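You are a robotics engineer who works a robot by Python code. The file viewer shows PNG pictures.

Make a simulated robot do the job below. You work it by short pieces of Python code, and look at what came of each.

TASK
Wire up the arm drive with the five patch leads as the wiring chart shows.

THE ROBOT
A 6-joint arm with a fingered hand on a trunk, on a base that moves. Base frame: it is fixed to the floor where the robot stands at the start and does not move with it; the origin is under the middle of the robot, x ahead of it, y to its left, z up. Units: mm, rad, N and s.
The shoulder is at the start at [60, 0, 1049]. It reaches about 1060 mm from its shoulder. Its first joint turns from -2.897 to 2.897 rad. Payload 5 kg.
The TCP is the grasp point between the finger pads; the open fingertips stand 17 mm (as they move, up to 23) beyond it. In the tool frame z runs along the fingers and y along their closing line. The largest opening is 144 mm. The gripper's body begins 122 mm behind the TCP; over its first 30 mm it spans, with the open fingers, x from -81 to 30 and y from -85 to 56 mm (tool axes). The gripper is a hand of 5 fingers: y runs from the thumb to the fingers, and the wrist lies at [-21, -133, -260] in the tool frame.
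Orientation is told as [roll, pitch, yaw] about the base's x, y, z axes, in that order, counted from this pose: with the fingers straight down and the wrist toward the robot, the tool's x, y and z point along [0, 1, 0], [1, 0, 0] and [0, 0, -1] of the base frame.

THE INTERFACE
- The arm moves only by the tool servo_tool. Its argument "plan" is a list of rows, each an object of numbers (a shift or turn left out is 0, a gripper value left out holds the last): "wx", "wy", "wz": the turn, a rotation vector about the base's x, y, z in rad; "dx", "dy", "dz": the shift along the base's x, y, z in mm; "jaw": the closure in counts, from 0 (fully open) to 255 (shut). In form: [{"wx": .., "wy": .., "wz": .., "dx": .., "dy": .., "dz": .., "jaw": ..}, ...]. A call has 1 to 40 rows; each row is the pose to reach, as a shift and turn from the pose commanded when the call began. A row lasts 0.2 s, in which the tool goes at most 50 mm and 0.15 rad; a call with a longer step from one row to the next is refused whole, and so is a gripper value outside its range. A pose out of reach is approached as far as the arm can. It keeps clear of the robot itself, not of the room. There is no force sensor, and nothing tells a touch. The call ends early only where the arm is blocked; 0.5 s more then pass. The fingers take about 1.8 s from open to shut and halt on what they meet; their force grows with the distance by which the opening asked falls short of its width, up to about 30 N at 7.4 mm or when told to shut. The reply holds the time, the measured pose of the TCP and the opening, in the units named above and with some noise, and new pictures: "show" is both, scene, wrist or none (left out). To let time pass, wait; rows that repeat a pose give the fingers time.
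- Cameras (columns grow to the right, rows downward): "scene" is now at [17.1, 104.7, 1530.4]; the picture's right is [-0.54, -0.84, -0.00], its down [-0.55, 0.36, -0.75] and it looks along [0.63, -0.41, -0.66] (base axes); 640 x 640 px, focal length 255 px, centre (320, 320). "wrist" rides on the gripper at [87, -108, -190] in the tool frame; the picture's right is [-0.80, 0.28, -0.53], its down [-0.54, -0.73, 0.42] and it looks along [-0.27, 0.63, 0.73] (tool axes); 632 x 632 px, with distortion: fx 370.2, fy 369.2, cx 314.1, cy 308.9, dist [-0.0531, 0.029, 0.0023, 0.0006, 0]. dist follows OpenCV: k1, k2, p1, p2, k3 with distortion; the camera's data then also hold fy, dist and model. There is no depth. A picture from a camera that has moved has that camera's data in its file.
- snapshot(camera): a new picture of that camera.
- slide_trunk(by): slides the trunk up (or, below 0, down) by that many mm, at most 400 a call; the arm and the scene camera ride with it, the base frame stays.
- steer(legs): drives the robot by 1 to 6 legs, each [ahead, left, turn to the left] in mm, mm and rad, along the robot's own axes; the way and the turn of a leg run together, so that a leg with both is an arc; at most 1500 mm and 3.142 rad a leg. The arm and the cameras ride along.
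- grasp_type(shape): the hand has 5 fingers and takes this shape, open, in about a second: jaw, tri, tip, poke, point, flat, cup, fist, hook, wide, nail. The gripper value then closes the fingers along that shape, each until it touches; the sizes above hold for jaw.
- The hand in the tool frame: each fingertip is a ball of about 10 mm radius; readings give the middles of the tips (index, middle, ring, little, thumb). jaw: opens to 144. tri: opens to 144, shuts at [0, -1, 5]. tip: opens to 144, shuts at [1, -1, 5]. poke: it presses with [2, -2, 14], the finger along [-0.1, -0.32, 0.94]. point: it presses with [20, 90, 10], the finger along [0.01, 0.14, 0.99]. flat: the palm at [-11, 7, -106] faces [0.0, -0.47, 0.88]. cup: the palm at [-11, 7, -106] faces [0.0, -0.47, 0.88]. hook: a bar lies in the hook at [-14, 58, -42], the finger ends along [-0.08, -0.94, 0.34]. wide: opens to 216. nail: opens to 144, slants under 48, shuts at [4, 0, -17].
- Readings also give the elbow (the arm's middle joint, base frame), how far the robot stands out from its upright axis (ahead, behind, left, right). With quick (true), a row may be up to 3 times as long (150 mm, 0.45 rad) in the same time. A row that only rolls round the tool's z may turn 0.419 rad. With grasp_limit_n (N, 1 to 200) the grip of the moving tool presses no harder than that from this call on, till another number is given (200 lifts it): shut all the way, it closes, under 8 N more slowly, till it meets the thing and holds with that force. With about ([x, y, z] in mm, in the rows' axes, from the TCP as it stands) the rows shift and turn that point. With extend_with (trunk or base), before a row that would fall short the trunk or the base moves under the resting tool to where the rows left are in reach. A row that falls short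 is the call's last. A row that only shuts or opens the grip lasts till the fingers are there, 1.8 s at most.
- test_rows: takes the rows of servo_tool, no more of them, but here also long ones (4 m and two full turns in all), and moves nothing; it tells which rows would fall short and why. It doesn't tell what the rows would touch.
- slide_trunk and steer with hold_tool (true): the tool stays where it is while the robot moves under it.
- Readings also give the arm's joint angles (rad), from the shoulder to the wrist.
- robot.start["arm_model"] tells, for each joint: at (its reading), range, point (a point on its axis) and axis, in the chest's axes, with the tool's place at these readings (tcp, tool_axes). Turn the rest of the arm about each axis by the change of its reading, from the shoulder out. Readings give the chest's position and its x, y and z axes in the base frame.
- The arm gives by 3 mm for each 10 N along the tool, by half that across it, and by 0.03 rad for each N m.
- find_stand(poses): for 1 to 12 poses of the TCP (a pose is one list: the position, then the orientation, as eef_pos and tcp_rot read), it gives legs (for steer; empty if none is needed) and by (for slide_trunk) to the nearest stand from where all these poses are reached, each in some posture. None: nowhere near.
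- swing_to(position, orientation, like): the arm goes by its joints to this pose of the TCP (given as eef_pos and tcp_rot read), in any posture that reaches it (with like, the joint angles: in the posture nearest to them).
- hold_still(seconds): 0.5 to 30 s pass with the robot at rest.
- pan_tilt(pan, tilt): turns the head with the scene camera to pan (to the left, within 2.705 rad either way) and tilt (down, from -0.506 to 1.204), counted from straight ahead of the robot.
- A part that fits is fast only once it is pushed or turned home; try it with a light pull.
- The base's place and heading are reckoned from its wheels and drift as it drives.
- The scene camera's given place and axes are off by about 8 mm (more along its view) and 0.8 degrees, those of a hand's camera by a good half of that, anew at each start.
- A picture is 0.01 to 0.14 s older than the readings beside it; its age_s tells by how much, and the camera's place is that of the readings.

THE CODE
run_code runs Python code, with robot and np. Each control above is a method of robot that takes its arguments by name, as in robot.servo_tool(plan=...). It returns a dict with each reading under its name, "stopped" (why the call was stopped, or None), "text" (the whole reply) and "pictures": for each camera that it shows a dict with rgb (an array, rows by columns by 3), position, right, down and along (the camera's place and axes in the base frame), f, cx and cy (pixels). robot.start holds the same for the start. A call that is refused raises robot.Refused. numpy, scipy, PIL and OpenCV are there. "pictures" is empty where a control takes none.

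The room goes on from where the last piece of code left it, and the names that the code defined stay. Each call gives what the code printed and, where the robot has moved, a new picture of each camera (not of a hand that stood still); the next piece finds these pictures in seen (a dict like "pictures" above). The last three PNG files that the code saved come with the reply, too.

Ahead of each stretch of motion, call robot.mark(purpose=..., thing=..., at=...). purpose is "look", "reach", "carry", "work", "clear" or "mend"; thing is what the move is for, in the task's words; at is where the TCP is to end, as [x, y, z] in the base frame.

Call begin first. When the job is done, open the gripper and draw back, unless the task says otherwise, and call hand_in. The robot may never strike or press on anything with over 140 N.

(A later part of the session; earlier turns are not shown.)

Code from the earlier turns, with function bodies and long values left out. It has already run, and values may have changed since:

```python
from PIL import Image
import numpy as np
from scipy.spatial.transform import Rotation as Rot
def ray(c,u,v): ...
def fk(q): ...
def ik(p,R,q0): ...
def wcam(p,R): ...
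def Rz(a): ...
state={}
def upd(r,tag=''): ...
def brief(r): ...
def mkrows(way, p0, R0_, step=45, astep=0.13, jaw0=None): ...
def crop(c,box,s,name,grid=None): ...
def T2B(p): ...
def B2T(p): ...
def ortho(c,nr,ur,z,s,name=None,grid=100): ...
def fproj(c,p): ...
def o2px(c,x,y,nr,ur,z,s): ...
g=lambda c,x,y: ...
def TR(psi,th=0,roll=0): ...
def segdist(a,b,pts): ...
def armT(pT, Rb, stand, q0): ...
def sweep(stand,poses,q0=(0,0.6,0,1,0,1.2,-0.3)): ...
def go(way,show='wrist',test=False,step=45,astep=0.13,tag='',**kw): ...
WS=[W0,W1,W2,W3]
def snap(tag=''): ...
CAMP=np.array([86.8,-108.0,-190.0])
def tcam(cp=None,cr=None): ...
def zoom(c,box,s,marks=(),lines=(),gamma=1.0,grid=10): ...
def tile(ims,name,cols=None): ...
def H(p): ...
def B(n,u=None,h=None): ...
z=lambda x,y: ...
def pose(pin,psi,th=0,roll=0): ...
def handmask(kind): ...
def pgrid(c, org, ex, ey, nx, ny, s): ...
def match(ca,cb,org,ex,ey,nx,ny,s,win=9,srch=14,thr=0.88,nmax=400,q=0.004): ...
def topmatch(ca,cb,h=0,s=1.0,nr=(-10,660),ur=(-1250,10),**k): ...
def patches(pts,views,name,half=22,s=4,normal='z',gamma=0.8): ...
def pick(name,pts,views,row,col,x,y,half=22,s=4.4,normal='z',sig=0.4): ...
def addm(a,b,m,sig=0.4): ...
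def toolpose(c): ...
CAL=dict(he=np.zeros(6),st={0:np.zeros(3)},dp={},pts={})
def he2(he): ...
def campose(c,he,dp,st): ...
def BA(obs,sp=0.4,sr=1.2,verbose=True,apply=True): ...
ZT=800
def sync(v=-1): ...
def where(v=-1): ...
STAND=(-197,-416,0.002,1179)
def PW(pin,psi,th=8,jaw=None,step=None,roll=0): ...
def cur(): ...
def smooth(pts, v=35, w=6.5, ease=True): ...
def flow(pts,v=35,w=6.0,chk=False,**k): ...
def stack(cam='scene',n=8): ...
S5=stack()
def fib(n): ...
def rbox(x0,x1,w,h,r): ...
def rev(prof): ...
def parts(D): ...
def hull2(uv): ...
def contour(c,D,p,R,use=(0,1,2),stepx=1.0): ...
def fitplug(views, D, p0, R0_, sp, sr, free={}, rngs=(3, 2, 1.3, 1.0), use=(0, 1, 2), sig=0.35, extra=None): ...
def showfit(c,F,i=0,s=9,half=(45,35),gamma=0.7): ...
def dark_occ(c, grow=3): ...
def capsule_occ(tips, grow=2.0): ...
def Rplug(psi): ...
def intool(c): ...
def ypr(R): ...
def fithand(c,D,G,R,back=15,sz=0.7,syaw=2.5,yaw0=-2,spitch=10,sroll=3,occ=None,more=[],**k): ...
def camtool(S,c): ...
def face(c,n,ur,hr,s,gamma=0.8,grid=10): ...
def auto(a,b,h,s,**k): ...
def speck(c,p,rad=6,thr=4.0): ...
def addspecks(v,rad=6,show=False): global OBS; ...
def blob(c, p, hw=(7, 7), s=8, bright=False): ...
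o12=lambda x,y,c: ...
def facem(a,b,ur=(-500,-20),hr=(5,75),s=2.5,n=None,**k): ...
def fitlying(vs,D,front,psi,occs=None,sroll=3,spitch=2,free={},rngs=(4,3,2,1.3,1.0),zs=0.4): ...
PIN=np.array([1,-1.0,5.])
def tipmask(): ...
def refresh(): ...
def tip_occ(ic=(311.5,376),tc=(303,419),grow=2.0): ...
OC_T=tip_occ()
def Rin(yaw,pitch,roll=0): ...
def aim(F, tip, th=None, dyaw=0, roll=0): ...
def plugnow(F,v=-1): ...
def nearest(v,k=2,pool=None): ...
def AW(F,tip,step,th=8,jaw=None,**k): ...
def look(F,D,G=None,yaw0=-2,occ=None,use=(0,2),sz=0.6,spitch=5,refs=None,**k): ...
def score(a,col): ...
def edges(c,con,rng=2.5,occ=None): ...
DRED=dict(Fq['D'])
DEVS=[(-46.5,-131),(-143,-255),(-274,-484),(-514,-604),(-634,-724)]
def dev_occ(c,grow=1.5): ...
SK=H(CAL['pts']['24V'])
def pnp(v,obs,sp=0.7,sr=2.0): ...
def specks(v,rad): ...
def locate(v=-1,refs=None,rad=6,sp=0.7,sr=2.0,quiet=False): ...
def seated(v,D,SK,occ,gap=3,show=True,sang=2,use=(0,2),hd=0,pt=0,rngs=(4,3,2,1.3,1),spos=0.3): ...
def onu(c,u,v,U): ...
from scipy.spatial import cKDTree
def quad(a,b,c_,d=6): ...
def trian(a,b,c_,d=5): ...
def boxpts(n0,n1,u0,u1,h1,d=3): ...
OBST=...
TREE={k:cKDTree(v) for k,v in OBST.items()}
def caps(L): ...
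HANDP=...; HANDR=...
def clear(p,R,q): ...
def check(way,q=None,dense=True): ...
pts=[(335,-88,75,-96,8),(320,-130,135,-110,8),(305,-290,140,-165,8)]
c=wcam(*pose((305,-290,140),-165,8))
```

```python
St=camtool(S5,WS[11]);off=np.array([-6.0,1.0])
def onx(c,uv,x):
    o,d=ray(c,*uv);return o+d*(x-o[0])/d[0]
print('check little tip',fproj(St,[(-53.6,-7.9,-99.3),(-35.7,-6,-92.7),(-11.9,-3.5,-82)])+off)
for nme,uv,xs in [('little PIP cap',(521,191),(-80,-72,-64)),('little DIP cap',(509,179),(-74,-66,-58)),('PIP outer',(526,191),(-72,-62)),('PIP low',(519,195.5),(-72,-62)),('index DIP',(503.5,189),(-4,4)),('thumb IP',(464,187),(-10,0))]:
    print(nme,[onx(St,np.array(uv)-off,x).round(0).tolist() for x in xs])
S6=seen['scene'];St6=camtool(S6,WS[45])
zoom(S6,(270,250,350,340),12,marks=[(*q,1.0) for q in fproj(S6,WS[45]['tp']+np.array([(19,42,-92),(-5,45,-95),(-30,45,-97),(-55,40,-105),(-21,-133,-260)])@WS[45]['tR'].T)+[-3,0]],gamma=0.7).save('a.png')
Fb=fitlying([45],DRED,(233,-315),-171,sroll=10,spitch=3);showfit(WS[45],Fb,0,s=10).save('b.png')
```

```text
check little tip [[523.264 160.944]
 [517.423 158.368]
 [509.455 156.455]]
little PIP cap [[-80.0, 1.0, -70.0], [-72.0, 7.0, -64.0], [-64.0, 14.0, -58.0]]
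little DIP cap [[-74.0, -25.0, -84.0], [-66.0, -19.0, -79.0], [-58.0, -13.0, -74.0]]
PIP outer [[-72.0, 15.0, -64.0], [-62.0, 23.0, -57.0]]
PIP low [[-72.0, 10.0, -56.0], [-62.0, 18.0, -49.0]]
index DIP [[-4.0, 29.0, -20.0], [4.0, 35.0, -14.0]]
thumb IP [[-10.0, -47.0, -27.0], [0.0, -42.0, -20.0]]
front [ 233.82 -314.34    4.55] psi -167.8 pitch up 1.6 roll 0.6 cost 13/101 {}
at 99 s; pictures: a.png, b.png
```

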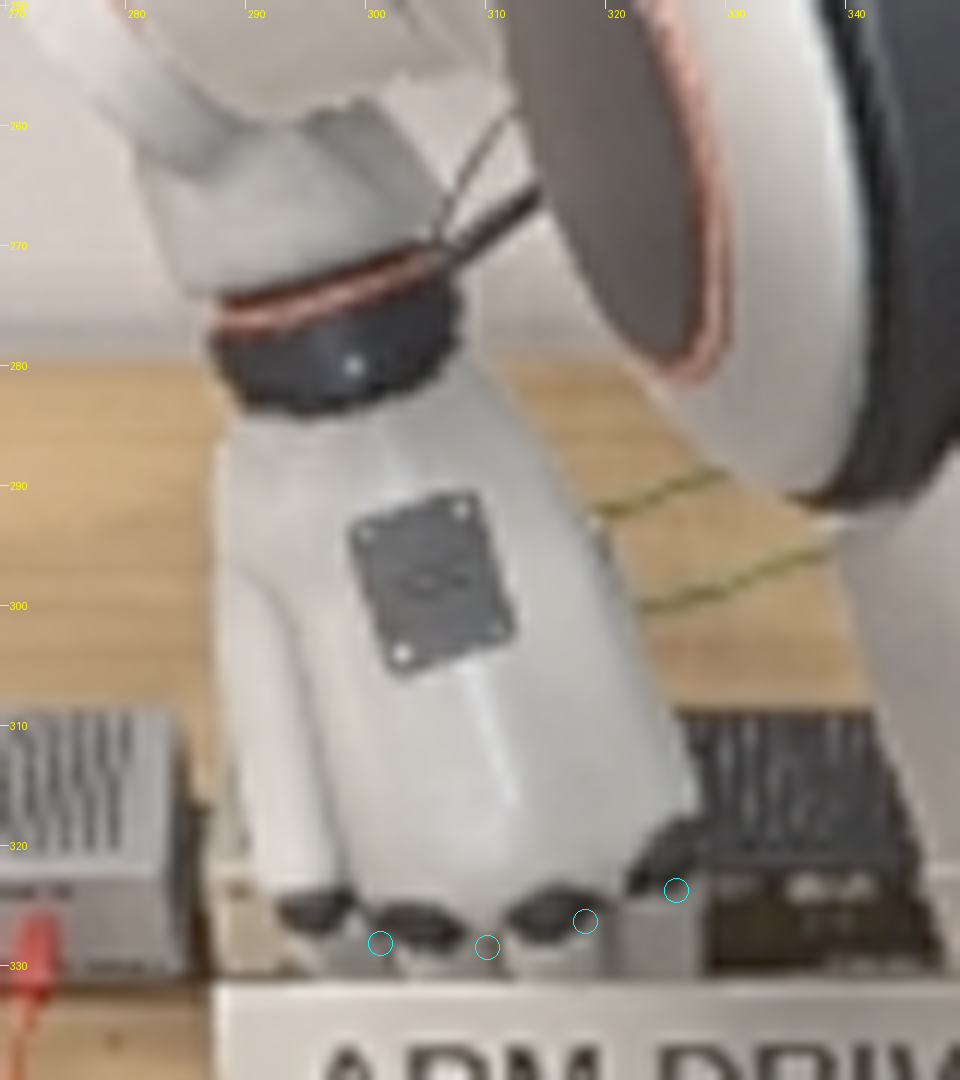

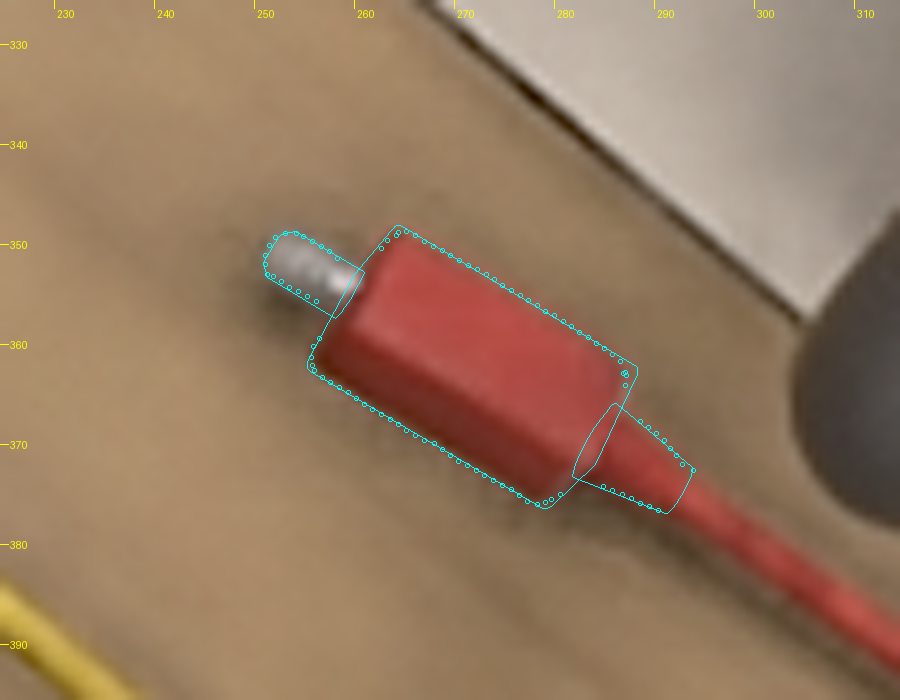

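```python
HANDP,HANDR=caps([((0,-20,4),(2,-36,-22),11,14),((2,-36,-22),(0,-55,-62),14,16),((0,-55,-62),(0,-62,-130),18,31),((1,19,6),(4,28,-15),10,11),((4,28,-15),(10,40,-42),11,12),((10,40,-42),(19,42,-92),12,15),
 ((-5,28,-48),(-58,16,-58),13,13),((-10,0,-58),(-54,-15,-76),12,12),((15,40,-105),(-65,38,-110),17,17),((5,0,-150),(-52,0,-150),32,32),((5,-55,-170),(-52,-55,-170),32,32),((-21,-60,-163),(-21,-133,-260),45,52),(CAMP,CAMP+[0,-15,-15],24,24),(CAMP,(20,-110,-225),8,8)])
sync()
way=[PW((245,-293,55),-171,8,jaw=217),PW((230.8,-297.3,28),-171,8,jaw=217,step=20),PW((230.8,-297.3,11.6),-171,8,jaw=217,step=8)];check(way)
r=go(way,tag='redB down');print(r['fingertips']);locate(refs=[45],rad=6)
Fb=fitlying([len(WS)-1],DRED,Fb['front'],Fb['psi'],occs=[tip_occ((315,368),(300,427))],sroll=5,spitch=2);showfit(WS[-1],Fb,0,s=9).save('a.png')
```

```text
[ 245. -293.   55.] [-0.38  0.72  0.    1.77 -0.43  1.55  2.94] err 0 {'chart': '30(8)'}
[ 231. -297.   28.] [-0.38  0.75  0.    1.81 -0.39  1.47  2.97] err 0 {'chart': '10(8)'}
[ 231. -297.   12.] [-0.38  0.79  0.    1.8  -0.38  1.43  2.98] err 0 {'chart': '7(8)'}
t 101.0 T [ 229.2 -295.3   17.8] err [-0.3  0.5  1.4] [5. 1. 4.] w 19.9 q [-0.382, 0.791, 0.0, 1.791, -0.384, 1.442, 2.976]
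W 46
[[0.7, 20.1, 5.7], [-12.0, -4.9, -67.0], [-35.0, -10.2, -79.9], [-52.2, -11.5, -87.6], [0.5, -21.5, 3.6]]
locate 46 specks 4 obs 11 med 0.34 dp [ 0.607  0.763 -0.061  0.122 -0.034  0.959] sd [0.194 0.12  0.44  1.841 1.943 1.225]
pin [ 231.05 -297.6    12.57] psi -170.75 th 7.83 roll 0.06
front [ 233.3  -314.1     4.51] psi -168.2 pitch up 1.7 roll -0.2 cost 15/116 {}
at 101 s; pictures: scene, wrist, a.png
```

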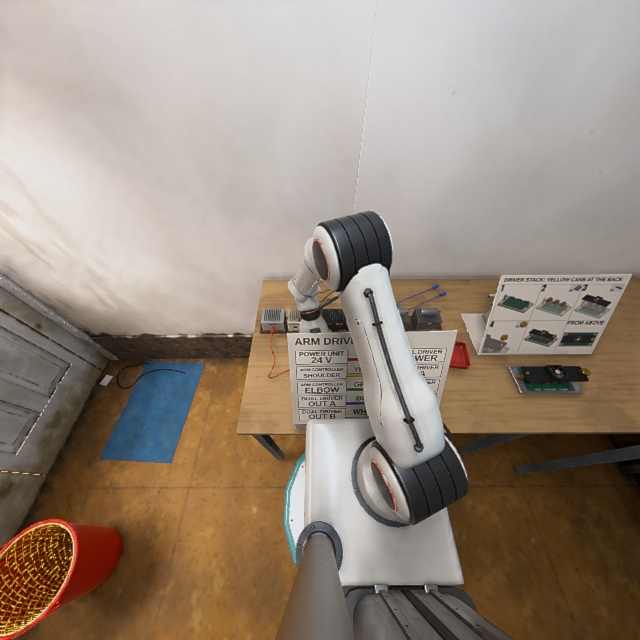

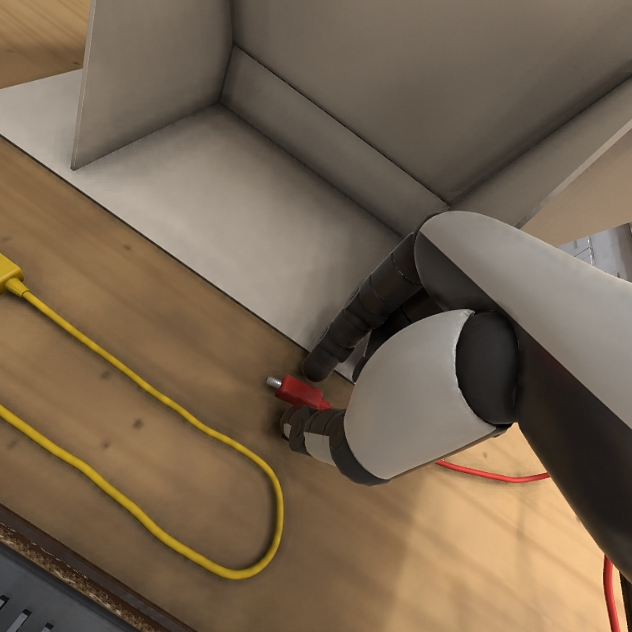

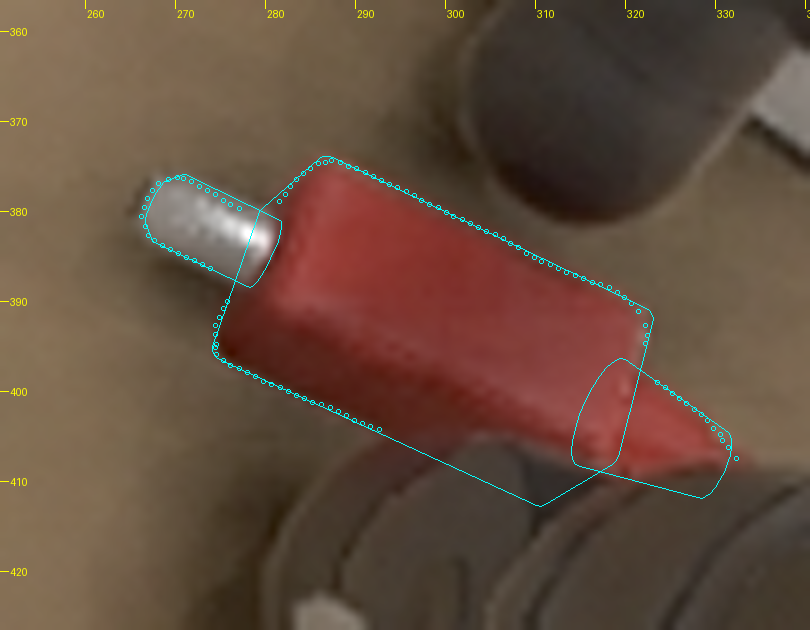

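```python
import inspect
Image.fromarray(WS[46]['rgb']).save('a.png')
Image.fromarray(seen['scene']['rgb']).save('b.png') if 'scene' in seen else None
```

```text
at 101 s; pictures: a.png, b.png
```

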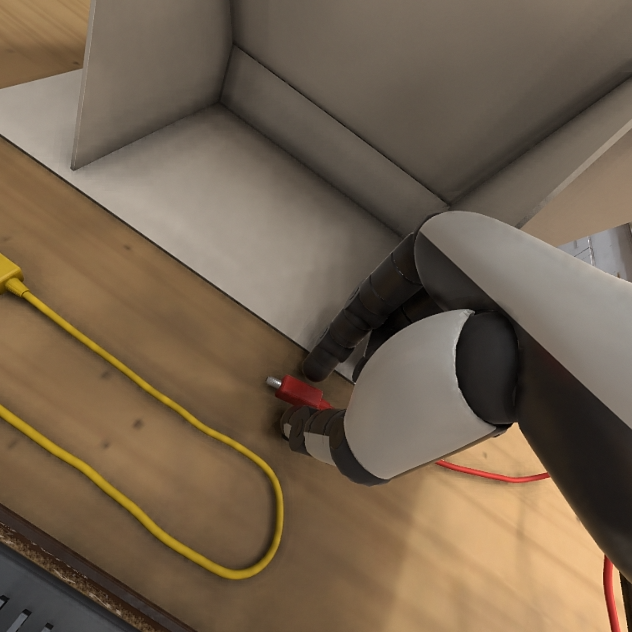

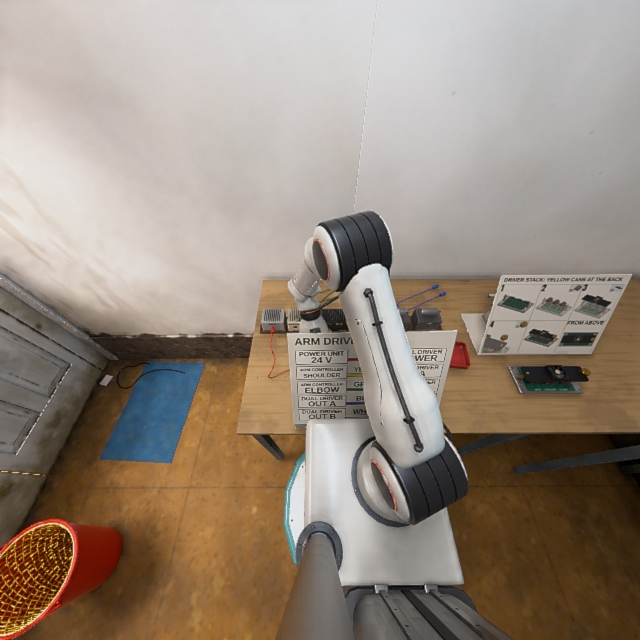

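```python
state['jaw']=None
w=(state['pc'],state['Rc'],255)
r=go([w,w],tag='close red B',grasp_limit_n=25)
c=WS[-1]
zoom(c,(250,340,360,450),8).save('a.png')
```

```text
t 102.5 T [ 229.1 -294.2   17. ] err [-0.2  1.6  0.6] [ 3. -1.  4.] w 8.5 q [-0.384, 0.787, 0.0, 1.796, -0.38, 1.436, 2.979]
W 47
at 102 s; pictures: scene, wrist, a.png
```

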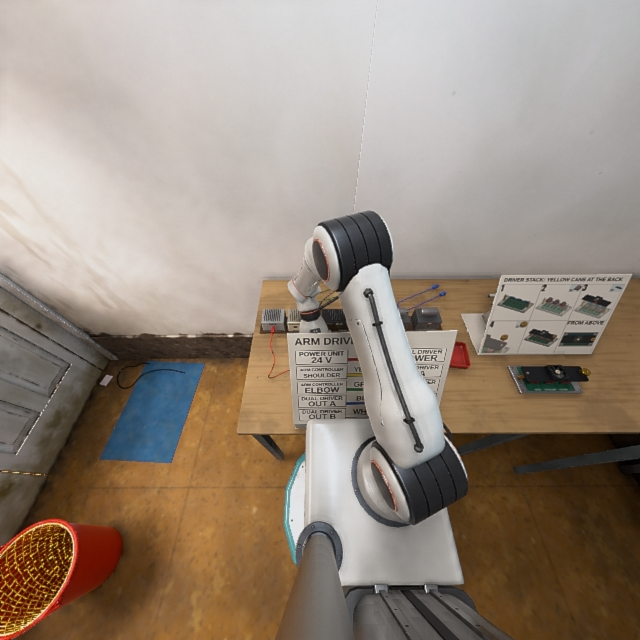

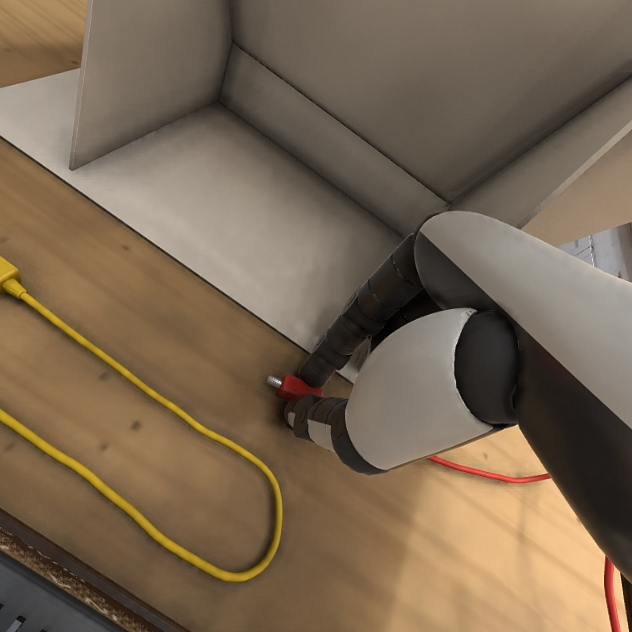

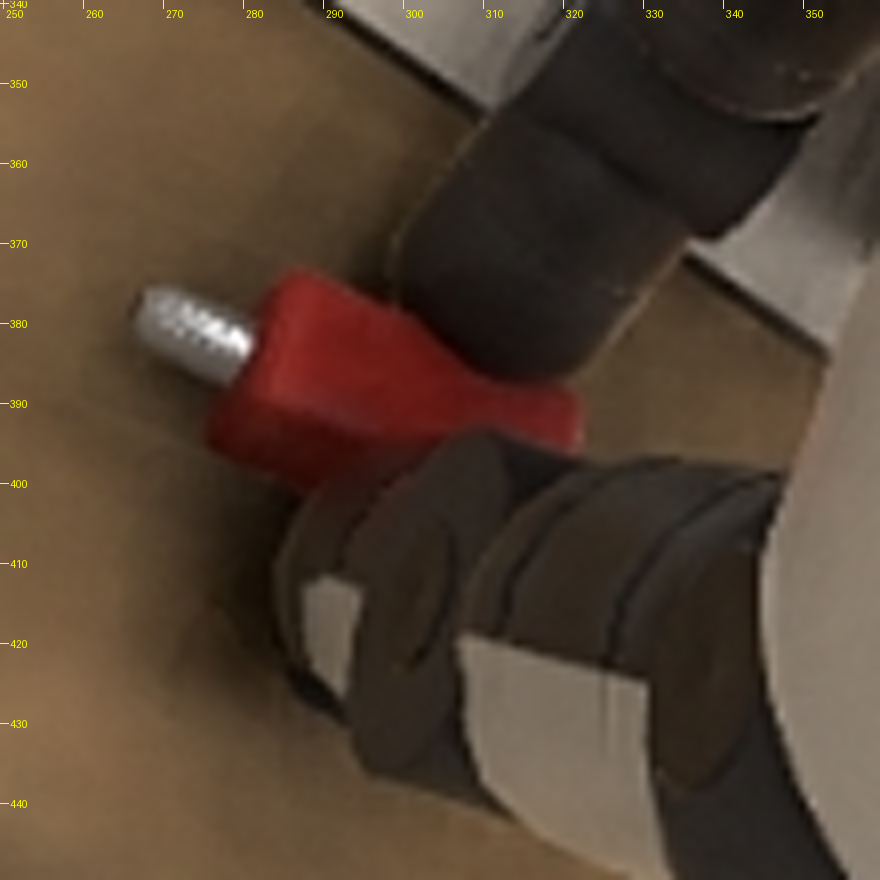

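```python
locate(refs=[45,46])
Fl=fitlying([47],DRED,(233.3,-314.1),-168.2,occs=[OC_T])
c=WS[47];Rt=c['tR'].T@Fl['R'];pt=c['tR'].T@(Fl['p']-c['tp']);G=pt-15*Rt[:,0];print(G.round(2),ypr(Rt).round(1))
FB=fithand(c,DRED,G,Rt,sz=0.4,syaw=20,yaw0=ypr(Rt)[0],spitch=3,sroll=4,occ=OC_T,use=(0,2))
showfit(intool(c),FB,0,s=9).save('a.png')
# which views see the driver face
best=[]
for i,c in enumerate(WS):
    P_=B(np.array([[359.6,-298.5,40],[359.6,-458,40]]));uv=fproj(c,P_);d=H(c['position'])
    if d[0]<355 and (uv[0]>0).all() and (uv[0]<632).all(): print(i,c['tag'],d.round(),uv.round())
```

```text
locate 47 specks 4 obs 29 med 0.38 dp [ 0.086  1.355 -0.339 -1.115  0.298  2.335] sd [0.088 0.082 0.197 1.209 1.726 0.654]
pin [ 229.81 -297.47   11.82] psi -170.80 th 7.91 roll -0.12
front [ 232.   -314.18    4.57] psi -167.6 pitch up 0.0 roll 1.0 cost 8/68 {}
[ 1.86  0.38 12.44] [-3.3  7.9  0.9]
G [ 1.78  0.19 12.44] tip [25.24 -0.58 15.7 ] ypr [-1.9  7.9  1.7] sd [0.18 0.42 0.74 2.08 2.35 1.83] cost 3/41
Traceback (most recent call last):
  File "code84", line 10, in <module>
    if d[0]<355 and (uv[0]>0).all() and (uv[0]<632).all(): print(i,c['tag'],d.round(),uv.round())
                                                                   ~^^^^^^^
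KeyError: 'tag'
at 102 s; pictures: a.png
```

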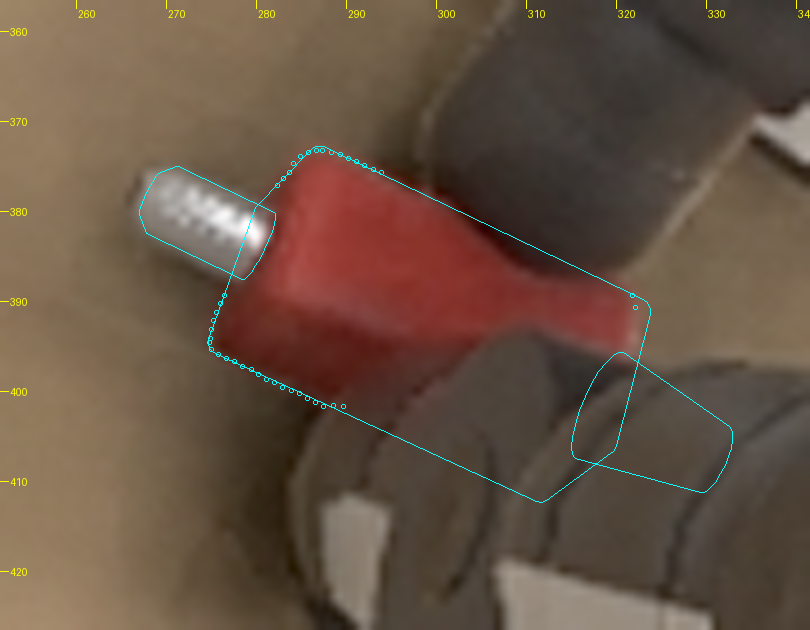

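```python
for i,c in enumerate(WS):
    P_=B(np.array([[359.6,-298.5,40],[359.6,-458,40]]));uv=fproj(c,P_);d=H(c['position'])
    if d[0]<355 and (((uv>0)&(uv<632)).all(1)).any(): print(i,c.get('tag'),d.round(),uv.round().tolist())
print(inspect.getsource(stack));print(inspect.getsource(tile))
print(CAL['pts'].keys() if 'pts' in CAL else None)
```

```text
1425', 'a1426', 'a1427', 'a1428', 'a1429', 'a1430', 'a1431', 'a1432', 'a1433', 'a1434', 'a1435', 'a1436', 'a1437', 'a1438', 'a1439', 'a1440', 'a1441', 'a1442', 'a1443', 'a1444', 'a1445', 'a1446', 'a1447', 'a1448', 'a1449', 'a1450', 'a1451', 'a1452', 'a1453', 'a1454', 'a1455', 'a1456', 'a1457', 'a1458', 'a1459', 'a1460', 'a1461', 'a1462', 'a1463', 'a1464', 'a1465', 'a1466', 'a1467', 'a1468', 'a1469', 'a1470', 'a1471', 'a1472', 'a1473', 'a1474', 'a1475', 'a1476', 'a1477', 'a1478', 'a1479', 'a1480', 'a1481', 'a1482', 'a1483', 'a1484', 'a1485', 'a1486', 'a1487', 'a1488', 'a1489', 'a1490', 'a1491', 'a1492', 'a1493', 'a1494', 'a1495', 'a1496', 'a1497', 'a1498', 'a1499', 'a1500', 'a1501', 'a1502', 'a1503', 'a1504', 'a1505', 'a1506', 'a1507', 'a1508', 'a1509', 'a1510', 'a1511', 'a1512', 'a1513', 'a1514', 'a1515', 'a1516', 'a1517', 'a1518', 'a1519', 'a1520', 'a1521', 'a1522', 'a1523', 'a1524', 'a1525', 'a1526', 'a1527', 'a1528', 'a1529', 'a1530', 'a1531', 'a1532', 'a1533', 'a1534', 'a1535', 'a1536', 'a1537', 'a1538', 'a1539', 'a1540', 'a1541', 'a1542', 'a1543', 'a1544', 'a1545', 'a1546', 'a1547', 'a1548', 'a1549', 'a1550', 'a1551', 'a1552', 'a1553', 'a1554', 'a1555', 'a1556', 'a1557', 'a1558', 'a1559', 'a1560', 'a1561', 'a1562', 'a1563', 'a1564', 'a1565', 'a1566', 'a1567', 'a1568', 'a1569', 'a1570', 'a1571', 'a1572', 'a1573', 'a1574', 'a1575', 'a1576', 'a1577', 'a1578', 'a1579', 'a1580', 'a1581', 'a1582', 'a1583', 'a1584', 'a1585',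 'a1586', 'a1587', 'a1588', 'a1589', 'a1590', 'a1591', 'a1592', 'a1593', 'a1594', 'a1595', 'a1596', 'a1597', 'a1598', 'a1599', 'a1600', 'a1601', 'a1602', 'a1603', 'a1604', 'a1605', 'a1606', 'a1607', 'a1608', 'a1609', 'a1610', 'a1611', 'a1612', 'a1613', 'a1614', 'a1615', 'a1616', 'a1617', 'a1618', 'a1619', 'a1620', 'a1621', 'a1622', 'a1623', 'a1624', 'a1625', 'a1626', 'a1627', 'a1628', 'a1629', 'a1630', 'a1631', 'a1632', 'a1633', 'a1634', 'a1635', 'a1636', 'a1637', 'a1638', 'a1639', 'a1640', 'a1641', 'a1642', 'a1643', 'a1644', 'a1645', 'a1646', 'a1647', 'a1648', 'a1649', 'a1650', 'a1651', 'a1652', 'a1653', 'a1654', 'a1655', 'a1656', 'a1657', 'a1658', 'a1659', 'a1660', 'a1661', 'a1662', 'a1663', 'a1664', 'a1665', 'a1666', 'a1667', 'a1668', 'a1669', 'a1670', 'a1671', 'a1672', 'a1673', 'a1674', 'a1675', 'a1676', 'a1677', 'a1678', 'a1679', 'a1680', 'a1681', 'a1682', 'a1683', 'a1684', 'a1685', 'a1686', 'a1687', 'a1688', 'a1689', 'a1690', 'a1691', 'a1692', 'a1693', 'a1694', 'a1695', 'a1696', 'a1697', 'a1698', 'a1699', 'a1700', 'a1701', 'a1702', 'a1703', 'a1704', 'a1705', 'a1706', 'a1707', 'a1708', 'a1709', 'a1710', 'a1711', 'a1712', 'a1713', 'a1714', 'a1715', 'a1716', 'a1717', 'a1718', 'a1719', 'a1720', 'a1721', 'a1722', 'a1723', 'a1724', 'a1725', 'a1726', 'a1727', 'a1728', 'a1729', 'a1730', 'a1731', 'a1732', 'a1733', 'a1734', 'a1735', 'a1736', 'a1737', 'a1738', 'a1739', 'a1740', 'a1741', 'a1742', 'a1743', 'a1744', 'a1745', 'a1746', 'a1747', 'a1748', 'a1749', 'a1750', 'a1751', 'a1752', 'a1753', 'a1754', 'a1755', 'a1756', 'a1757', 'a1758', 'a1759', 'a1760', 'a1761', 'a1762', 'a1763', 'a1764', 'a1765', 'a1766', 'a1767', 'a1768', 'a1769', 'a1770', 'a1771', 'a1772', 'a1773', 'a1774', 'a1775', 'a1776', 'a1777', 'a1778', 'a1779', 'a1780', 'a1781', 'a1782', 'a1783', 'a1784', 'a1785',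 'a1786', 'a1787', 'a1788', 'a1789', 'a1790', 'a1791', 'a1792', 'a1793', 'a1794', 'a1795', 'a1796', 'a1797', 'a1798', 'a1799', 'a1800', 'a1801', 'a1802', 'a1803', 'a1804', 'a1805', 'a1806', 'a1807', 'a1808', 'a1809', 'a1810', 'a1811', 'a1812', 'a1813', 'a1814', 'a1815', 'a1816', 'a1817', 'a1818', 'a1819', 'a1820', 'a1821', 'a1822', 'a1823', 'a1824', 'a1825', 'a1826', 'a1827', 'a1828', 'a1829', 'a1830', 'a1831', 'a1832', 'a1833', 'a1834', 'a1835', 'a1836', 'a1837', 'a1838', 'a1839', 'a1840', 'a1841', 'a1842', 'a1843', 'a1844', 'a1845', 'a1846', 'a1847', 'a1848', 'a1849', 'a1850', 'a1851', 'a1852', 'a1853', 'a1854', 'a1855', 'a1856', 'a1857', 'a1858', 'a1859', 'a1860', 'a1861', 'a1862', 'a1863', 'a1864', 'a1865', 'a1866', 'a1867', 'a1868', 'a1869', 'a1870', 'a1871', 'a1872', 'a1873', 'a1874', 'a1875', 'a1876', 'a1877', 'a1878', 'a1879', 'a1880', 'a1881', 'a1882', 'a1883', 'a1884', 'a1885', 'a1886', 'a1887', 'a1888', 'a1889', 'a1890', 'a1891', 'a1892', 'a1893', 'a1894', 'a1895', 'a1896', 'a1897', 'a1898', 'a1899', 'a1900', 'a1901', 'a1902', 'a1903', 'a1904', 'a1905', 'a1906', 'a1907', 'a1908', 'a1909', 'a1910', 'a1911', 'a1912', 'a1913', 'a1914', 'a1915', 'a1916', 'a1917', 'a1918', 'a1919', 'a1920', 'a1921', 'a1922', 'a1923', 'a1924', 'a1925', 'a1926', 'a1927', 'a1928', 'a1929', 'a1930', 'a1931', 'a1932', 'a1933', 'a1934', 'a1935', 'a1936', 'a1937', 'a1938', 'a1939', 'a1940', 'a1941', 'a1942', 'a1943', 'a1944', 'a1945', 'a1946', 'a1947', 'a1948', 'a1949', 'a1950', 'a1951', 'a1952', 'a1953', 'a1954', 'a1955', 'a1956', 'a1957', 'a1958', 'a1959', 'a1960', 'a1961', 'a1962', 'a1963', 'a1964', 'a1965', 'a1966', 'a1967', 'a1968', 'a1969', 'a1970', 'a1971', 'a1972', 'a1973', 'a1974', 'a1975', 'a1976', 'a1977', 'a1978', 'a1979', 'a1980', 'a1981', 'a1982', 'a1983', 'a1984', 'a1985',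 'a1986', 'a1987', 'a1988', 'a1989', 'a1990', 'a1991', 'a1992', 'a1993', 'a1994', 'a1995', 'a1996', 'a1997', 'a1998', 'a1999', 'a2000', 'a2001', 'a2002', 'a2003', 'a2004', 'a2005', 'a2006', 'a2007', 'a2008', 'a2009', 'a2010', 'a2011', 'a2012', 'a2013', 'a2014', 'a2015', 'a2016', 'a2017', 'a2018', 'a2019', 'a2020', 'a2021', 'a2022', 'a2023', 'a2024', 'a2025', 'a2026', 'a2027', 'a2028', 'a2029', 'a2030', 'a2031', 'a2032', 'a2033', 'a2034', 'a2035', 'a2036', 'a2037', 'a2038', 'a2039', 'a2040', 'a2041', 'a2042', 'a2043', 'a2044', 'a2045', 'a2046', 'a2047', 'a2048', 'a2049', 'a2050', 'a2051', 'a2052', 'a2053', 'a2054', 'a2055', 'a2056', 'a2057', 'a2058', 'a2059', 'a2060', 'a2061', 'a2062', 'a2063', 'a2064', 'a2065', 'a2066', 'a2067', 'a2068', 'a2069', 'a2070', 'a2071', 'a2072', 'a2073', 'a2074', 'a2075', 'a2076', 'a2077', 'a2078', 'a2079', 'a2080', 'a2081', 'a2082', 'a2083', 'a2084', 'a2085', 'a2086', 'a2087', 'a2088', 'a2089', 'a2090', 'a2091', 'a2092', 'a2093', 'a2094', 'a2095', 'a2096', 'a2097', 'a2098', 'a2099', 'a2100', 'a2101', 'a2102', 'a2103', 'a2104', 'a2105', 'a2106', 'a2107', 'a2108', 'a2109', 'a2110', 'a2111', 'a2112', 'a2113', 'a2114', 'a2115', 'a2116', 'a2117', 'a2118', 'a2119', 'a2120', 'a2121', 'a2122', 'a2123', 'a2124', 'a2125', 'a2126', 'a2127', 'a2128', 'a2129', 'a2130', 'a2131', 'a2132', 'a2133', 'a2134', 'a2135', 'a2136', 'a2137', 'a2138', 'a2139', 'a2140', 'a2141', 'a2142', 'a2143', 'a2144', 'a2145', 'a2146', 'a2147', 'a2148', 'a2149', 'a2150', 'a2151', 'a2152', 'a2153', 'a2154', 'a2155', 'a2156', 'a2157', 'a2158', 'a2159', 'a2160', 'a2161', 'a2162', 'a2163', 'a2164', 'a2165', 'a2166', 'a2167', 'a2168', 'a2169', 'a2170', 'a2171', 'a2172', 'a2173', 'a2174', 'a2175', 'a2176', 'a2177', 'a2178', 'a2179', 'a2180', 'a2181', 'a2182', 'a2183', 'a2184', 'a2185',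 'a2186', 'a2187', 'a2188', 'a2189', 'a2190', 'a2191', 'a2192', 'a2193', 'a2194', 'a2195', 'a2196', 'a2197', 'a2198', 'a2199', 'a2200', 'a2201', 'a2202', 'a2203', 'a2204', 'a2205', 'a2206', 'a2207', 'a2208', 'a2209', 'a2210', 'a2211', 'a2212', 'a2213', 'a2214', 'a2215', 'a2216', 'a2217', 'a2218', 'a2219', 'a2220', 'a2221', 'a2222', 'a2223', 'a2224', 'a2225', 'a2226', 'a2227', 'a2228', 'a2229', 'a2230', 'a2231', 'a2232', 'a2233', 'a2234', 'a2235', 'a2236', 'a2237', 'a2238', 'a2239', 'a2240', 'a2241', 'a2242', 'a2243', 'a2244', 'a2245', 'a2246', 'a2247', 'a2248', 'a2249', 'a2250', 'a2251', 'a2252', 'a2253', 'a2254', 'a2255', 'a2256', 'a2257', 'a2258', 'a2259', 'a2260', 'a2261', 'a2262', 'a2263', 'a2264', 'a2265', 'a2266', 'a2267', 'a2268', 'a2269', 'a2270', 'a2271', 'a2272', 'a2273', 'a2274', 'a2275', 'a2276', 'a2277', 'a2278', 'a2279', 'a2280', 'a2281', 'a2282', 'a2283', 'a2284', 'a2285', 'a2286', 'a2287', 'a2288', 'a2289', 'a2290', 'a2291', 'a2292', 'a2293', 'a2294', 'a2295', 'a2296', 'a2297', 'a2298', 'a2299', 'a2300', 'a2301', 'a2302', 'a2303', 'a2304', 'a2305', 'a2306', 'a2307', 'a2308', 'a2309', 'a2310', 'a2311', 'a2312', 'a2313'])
at 102 s; pictures: none, as the robot has not moved
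```

```python
L=[]
for i,c in enumerate(WS):
    P_=B(np.array([[359.6,-298.5,40],[359.6,-458,40]]));uv=fproj(c,P_);d=H(c['position'])
    if d[0]<355 and (((uv>0)&(uv<632)).all(1)).any(): print(i,c.get('tag'),d.round(),uv.round().tolist());L.append(i)
print([k for k in CAL['pts'] if not (k[0]=='a' and k[1:].isdigit())][:60])
```

```text
0 None [-334. -694.  473.] [[201.0, 58.0], [260.0, 115.0]]
1 None [-335. -695.  602.] [[183.0, 111.0], [237.0, 160.0]]
2 None [ 125. -506.  693.] [[220.0, 267.0], [291.0, 313.0]]
3 None [ 126. -507.  693.] [[221.0, 266.0], [292.0, 312.0]]
5 afterdrive [ 271. -906.  391.] [[559.0, 609.0], [482.0, 620.0]]
12 survey1 [215.  59. 287.] [[258.0, 187.0], [300.0, 132.0]]
13 red pre [309.  19. 250.] [[332.0, 195.0], [363.0, 130.0]]
17 red pre2 [284.  27. 237.] [[455.0, 269.0], [527.0, 249.0]]
18 red down2 [282.  25. 218.] [[472.0, 264.0], [544.0, 247.0]]
19 red shut2 [281.  25. 219.] [[472.0, 263.0], [544.0, 246.0]]
20 red lift2 [281.  24. 233.] [[459.0, 273.0], [531.0, 255.0]]
36 red clear [353.   6. 281.] [[293.0, 209.0], [332.0, 142.0]]
['card', 'chartR', 'rAc', 'rAf', 'rBc', 'rBf', 'scr1', 'scr2', 'y1', 'y2', 'sp0', 'sp1', 'sp10', 'sp11', 'sp12', 'sp13', 'sp14', 'sp15', 'sp16', 'sp17', 'sp18', 'sp19', 'sp20', 'sp21', 'sp24', 'sp25', 'sp26', 'sp3', 'sp5', 'sp6', 'sp7', 'sp8', 'sp9', '24V', 'EL', 'SH', 'sp2', 'sp22']
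at 102 s; pictures: none, as the robot has not moved
```

```python
ims=[face(WS[v],359.6,(-500,-140),(0,80),3.5,gamma=0.55) for v in (12,17,18,20)]
tile(ims,'a.png',cols=1)
ims=[Image.fromarray(ortho(WS[v],(340,440),(-500,-140),ZT+68,3.5,grid=20)) for v in (3,10,11,12)]
tile(ims,'b.png',cols=1)
for i,c in enumerate(WS): print(i,c.get('tag'),H(c['position']).round(),end=' | ')
```

```text
0 None [-334. -694.  473.] | 1 None [-335. -695.  602.] | 2 None [ 125. -506.  693.] | 3 None [ 126. -507.  693.] | 4 body [ -11. -804.  391.] | 5 afterdrive [ 271. -906.  391.] | 6 redA pre [ 254. -913.  232.] | 7 redA down [ 257. -913.  199.] | 8 redA shut [ 254. -914.  201.] | 9 redA lift [ 254. -913.  221.] | 10 red up [ 257. -871.  354.] | 11 red high [ 363. -473.  782.] | 12 survey1 [215.  59. 287.] | 13 red pre [309.  19. 250.] | 14 red setdown [358.  20. 204.] | 15 red released [356.  20. 240.] | 16 tip open [356.  20. 240.] | 17 red pre2 [284.  27. 237.] | 18 red down2 [282.  25. 218.] | 19 red shut2 [281.  25. 219.] | 20 red lift2 [281.  24. 233.] | 21 red pre3 [395.   8. 253.] | 22 red in1 [404.  14. 253.] | 23 red in2 [404.  13. 253.] | 24 red back [399.  15. 252.] | 25 red in3 [399.  16. 256.] | 26 red back2 [393.  14. 254.] | 27 red in4 [403.  13. 254.] | 28 red in5 [404.  13. 253.] | 29 red in6 [405.  14. 252.] | 30 red regrip [401.  15. 245.] | 31 red home [404.  14. 244.] | 32 red rel [404.  15. 245.] | 33 red rel b [404.  15. 245.] | 34 red pull [403.  13. 247.] | 35 red home2 [403.  18. 245.] | 36 red clear [353.   6. 281.] | 37 red unwedge [410.  14. 246.] | 38 red gentle [407.  15. 245.] | 39 red up [408.  15. 247.] | 40 red dn [408.  15. 243.] | 41 red hard [417.  12. 243.] | 42 red rock [415.  14. 244.] | 43 red pull2 [414.  14. 245.] | 44 red clear2 [366. -18. 312.]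 | 45 redB look [ 415. -300.  320.] | 46 redB down [ 347. -340.  218.] | 47 close red B [ 345. -340.  218.] |
at 102 s; pictures: a.png, b.png
```

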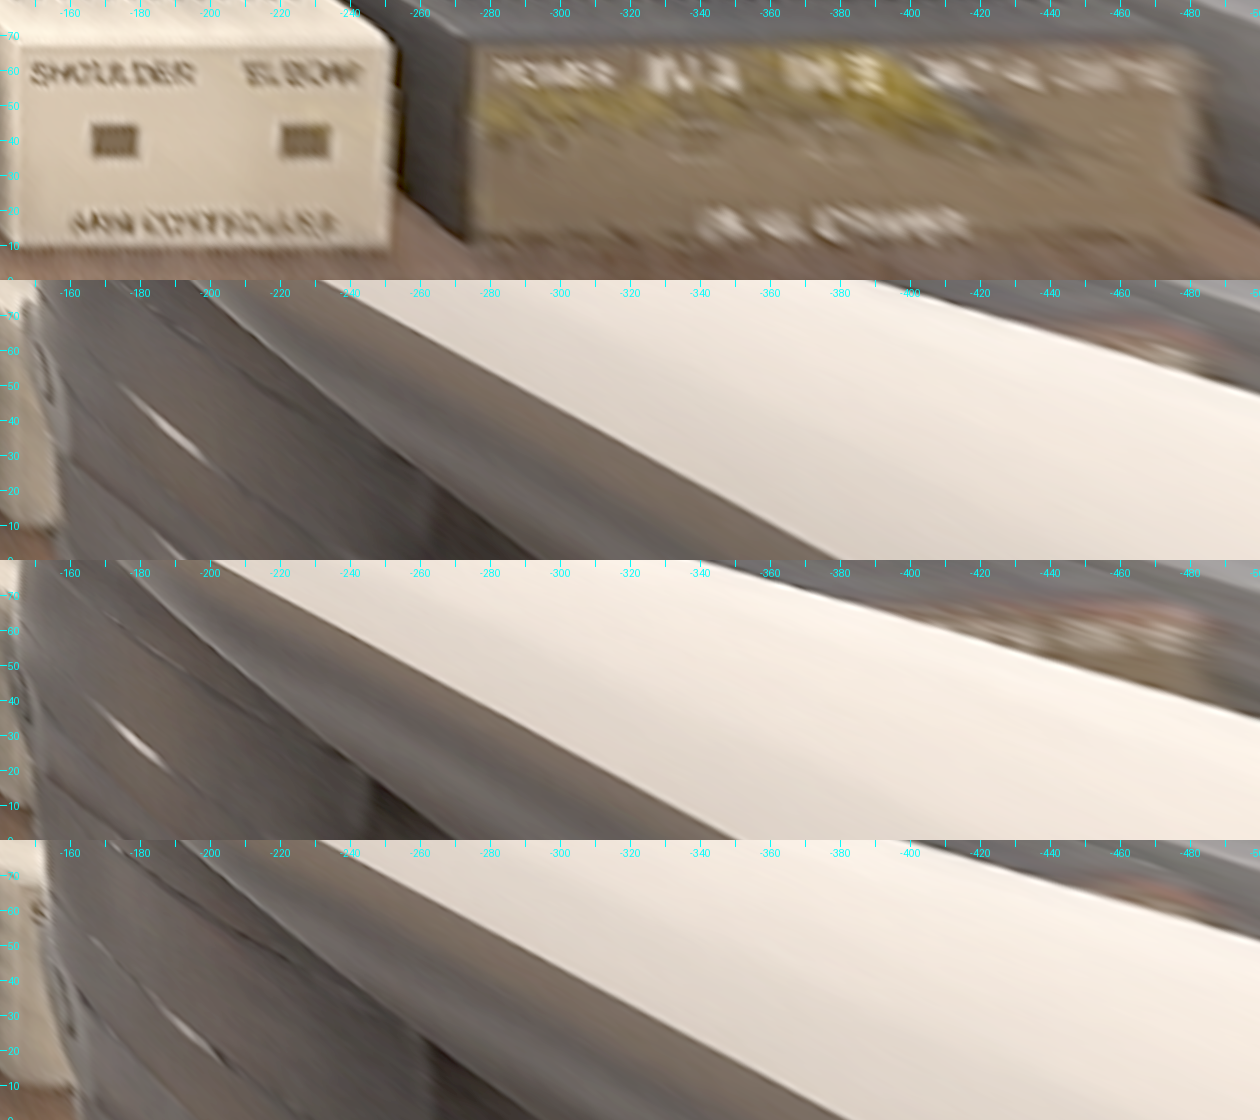

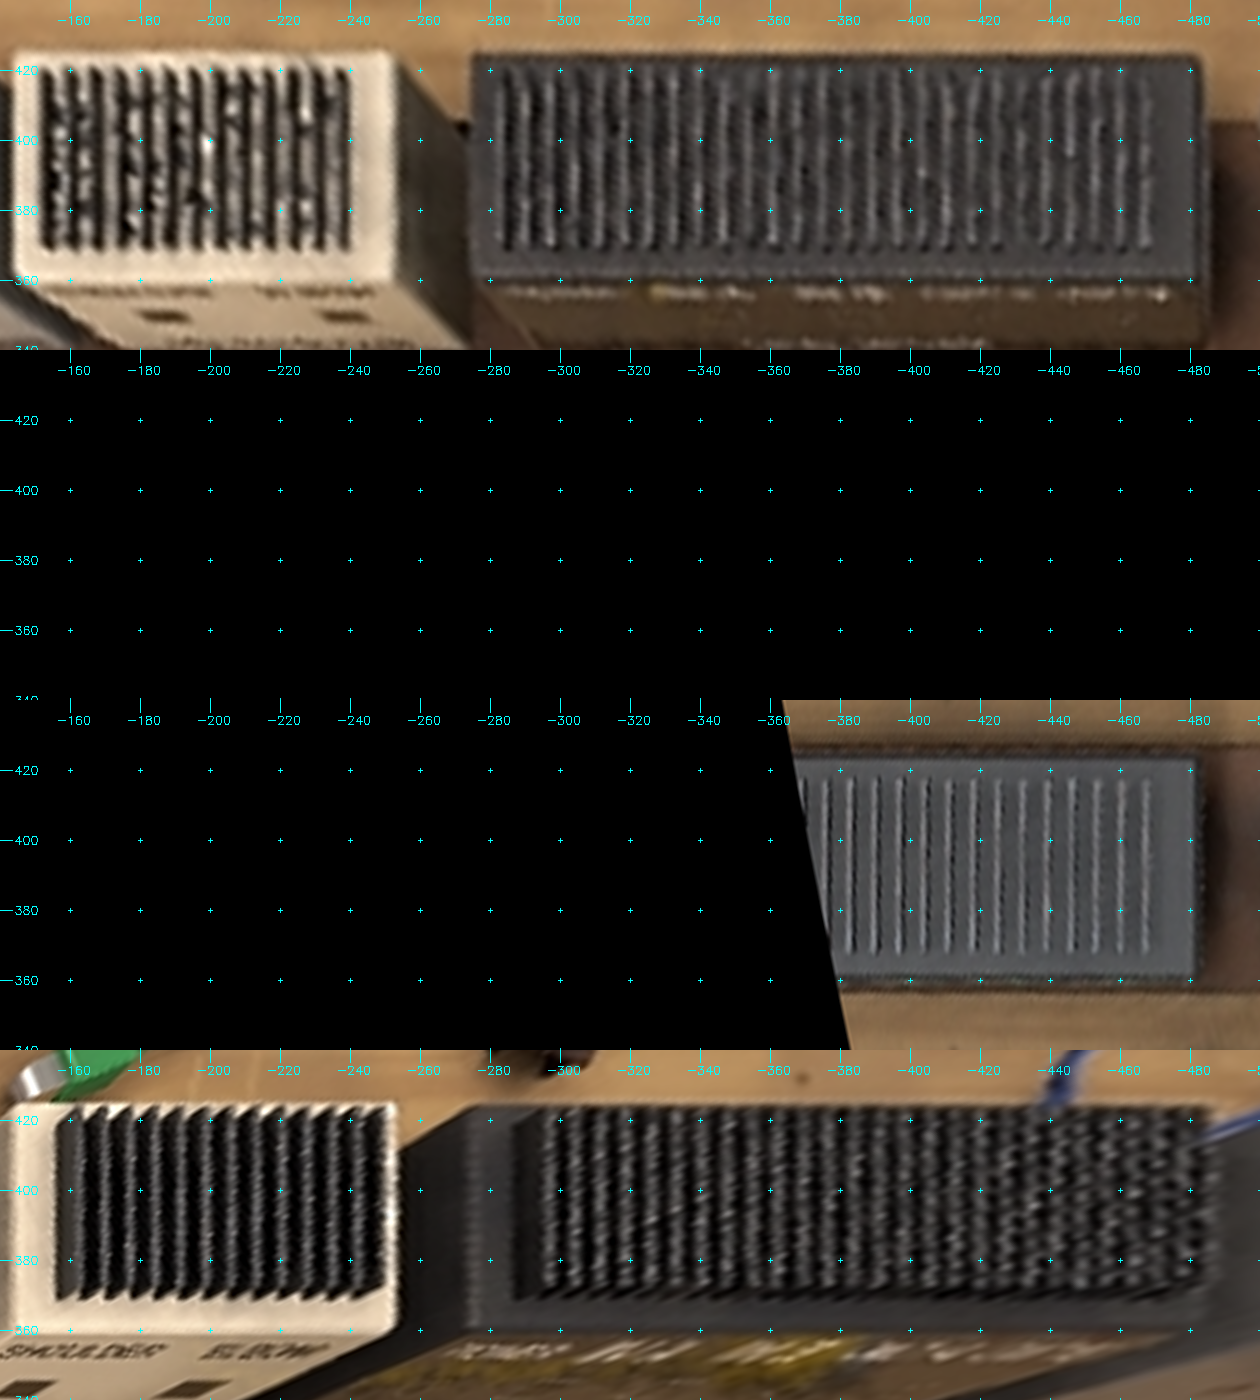

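```python
sync()
pts=[(233,-297.5,30,-170,8),(255,-298,55,-150,9),(285,-298,62,-80,20)]
flow(pts,chk=True)
for psi,th,n in [(-80,20,285),(-70,20,285),(-90,25,290),(-90,20,280),(-75,15,280)]:
    p,R=pose((n,-298,60),psi,th);c=wcam(p,R);print(psi,th,n,H(c['position']).round(),fproj(c,B(np.array([[359.6,-298.5,40],[359.6,-458,40],[359.6,-173,40]]))).round().tolist())
    check([(p,R)],q=np.array([-0.384, 0.787, 0.0, 1.796, -0.38, 1.436, 1.5]),dense=False)
```

```text
18 rows
[ 233. -297.   30.] [-0.38  0.75  0.    1.81 -0.41  1.47  2.96] err 0 {'chart': '7(8)'}
[ 255. -298.   55.] [-0.46  0.71  0.    1.81 -0.61  1.52  2.8 ] err 0 {'chart': '15(8)'}
[ 285. -298.   62.] [-0.67  0.47  0.    2.33 -1.4   0.94  2.96] err 0 {'chart': '-50(11)'}
-80 20 285 [ 280. -190.  273.] [[207.0, 347.0], [310.0, 229.0], [52.0, 527.0]]
[ 285. -298.   60.] [-0.67  0.47  0.    2.33 -1.4   0.94  2.96] err 0 {'chart': '-48(11)'}
-70 20 285 [ 261. -193.  273.] [[219.0, 335.0], [340.0, 237.0], [46.0, 477.0]]
[ 285. -298.   60.] [-0.64  0.43  0.    2.41 -1.58  0.85  3.  ] err 2 {'chart': '-43(11)'}
-90 25 290 [ 285. -191.  273.] [[206.0, 369.0], [284.0, 232.0], [86.0, 584.0]]
[ 290. -298.   60.] [-0.69  0.53  0.    2.25 -1.31  1.04  3.  ] err 8 {'chart': '-30(16)'}
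-90 20 280 [ 294. -191.  273.] [[190.0, 358.0], [273.0, 222.0], [59.0, 575.0]]
[ 280. -298.   60.] [-0.68  0.51  0.    2.25 -1.25  1.03  2.93] err 0 {'chart': '-27(16)'}
-75 15 280 [ 284. -186.  271.] [[206.0, 331.0], [320.0, 227.0], [31.0, 491.0]]
[ 280. -298.   60.] [-0.64  0.45  0.    2.33 -1.37  0.91  2.8 ] err 0 {'chart': '-47(11)'}
at 102 s; pictures: none, as the robot has not moved
```

```python
q0=np.array([-0.6,0.6,0,2.0,-1.0,1.3,2.5])
for u in(-298.5,-338.5,-378.5,-418.5,-458.5,-559,-679,-173,-227):
    print('socket',u,end=' ');check([PW((325,u,47),-90,8)],q=q0,dense=False)
res=[]
for n in(270,280,290,300,310,320):
  for h in(50,90,130):
    for psi in(-110,-100,-90,-80):
      for th in(0,8,16,24):
        for roll in(0,-10,-20,10):
            p,R=pose((n,-298,h),psi,th,roll);c=wcam(p,R);d=H(c['position'])-[359.6,-298.5,40]
            ang=np.degrees(np.arcsin(-d[0]/np.linalg.norm(d)))
            if ang<6: continue
            q,e,o=clear(p,R,q0);m=min(v[0] for v in o.values())
            if e<1 and m>0: res.append((round(ang,1),round(m),n,h,psi,th,roll,q[6].round(2)))
res.sort(reverse=True)
for x in res[:30]: print(x)
```

```text
socket -298.5 [ 325. -298.   47.] [-0.55  0.62  0.    2.01 -1.08  1.12  2.47] err 0 {'chart': '38(16)', 'units': '23(4)'}
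socket -338.5 [ 325. -338.   47.] [-0.48  0.59  0.    2.07 -1.12  1.06  2.49] err 0 {'chart': '40(16)', 'units': '23(4)'}
socket -378.5 [ 325. -378.   47.] [-0.4   0.56  0.    2.12 -1.18  1.    2.5 ] err 0 {'chart': '40(16)', 'units': '23(4)'}
socket -418.5 [ 325. -418.   47.] [-0.31  0.54  0.    2.17 -1.24  0.95  2.51] err 0 {'chart': '41(16)', 'units': '23(4)'}
socket -458.5 [ 325. -458.   47.] [-0.22  0.52  0.    2.2  -1.3   0.9   2.52] err 0 {'chart': '41(16)', 'units': '23(3)'}
socket -559 [ 325. -559.   47.] [ 0.03  0.51  0.    2.23 -1.47  0.79  2.51] err 0 {'chart': '41(16)', 'units': '23(4)'}
socket -679 [ 325. -679.   47.] [ 0.32  0.54  0.    2.17 -1.62  0.66  2.45] err 0 {'chart': '41(16)', 'units': '23(4)', 'tray': '11(3)'}
socket -173 [ 325. -173.   47.] [-0.75  0.76  0.    1.74 -0.98  1.33  2.4 ] err 0 {'units': '23(4)'}
socket -227 [ 325. -227.   47.] [-0.67  0.69  0.    1.86 -1.01  1.23  2.43] err 0 {'units': '23(4)'}
(np.float64(15.9), 0, 300, 50, -80, 24, -20, np.float64(2.93))
(np.float64(15.3), 1, 280, 50, -80, 16, -20, np.float64(2.75))
(np.float64(14.3), 9, 300, 90, -80, 24, -20, np.float64(2.85))
(np.float64(13.9), 1, 280, 50, -90, 24, -20, np.float64(2.89))
(np.float64(13.8), 10, 310, 50, -80, 24, -20, np.float64(2.92))
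(np.float64(13.7), 9, 280, 90, -80, 16, -20, np.float64(2.67))
(np.float64(13.1), 10, 290, 50, -80, 16, -20, np.float64(2.73))
(np.float64(12.9), 6, 270, 130, -90, 24, -20, np.float64(2.74))
(np.float64(12.8), 12, 270, 50, -80, 8, -20, np.float64(2.55))
(np.float64(12.8), 6, 300, 130, -80, 24, -20, np.float64(2.76))
(np.float64(12.4), 6, 280, 90, -90, 24, -20, np.float64(2.81))
(np.float64(12.4), 4, 290, 90, -90, 24, -10, np.float64(2.89))
(np.float64(12.3), 14, 310, 90, -80, 24, -20, np.float64(2.84))
(np.float64(12.3), 4, 280, 130, -80, 16, -20, np.float64(2.58))
(np.float64(11.7), 19, 290, 90, -80, 16, -20, np.float64(2.65))
(np.float64(11.7), 7, 290, 50, -90, 24, -20, np.float64(2.87))
(np.float64(11.5), 8, 320, 50, -80, 24, -20, np.float64(2.9))
(np.float64(11.4), 20, 270, 90, -80, 8, -20, np.float64(2.47))
(np.float64(11.2), 13, 280, 130, -90, 24, -20, np.float64(2.73))
(np.float64(11.2), 5, 270, 90, -90, 16, -10, np.float64(2.69))
(np.float64(11.1), 7, 270, 50, -90, 16, -20, np.float64(2.7))
(np.float64(11.0), 12, 310, 130, -80, 24, -20, np.float64(2.75))
(np.float64(10.9), 14, 300, 50, -80, 16, -20, np.float64(2.71))
(np.float64(10.5), 18, 280, 50, -80, 8, -20, np.float64(2.53))
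(np.float64(10.5), 14, 290, 90, -90, 24, -20, np.float64(2.8))
(np.float64(10.5), 11, 290, 130, -80, 16, -20, np.float64(2.56))
(np.float64(10.5), 4, 300, 90, -90, 24, -10, np.float64(2.87))
(np.float64(10.4), 4, 270, 130, -100, 24, -10, np.float64(2.79))
(np.float64(10.3), 12, 320, 90, -80, 24, -20, np.float64(2.82))
(np.float64(10.3), 11, 270, 130, -80, 8, -20, np.float64(2.38))
at 102 s; pictures: none, as the robot has not moved
```

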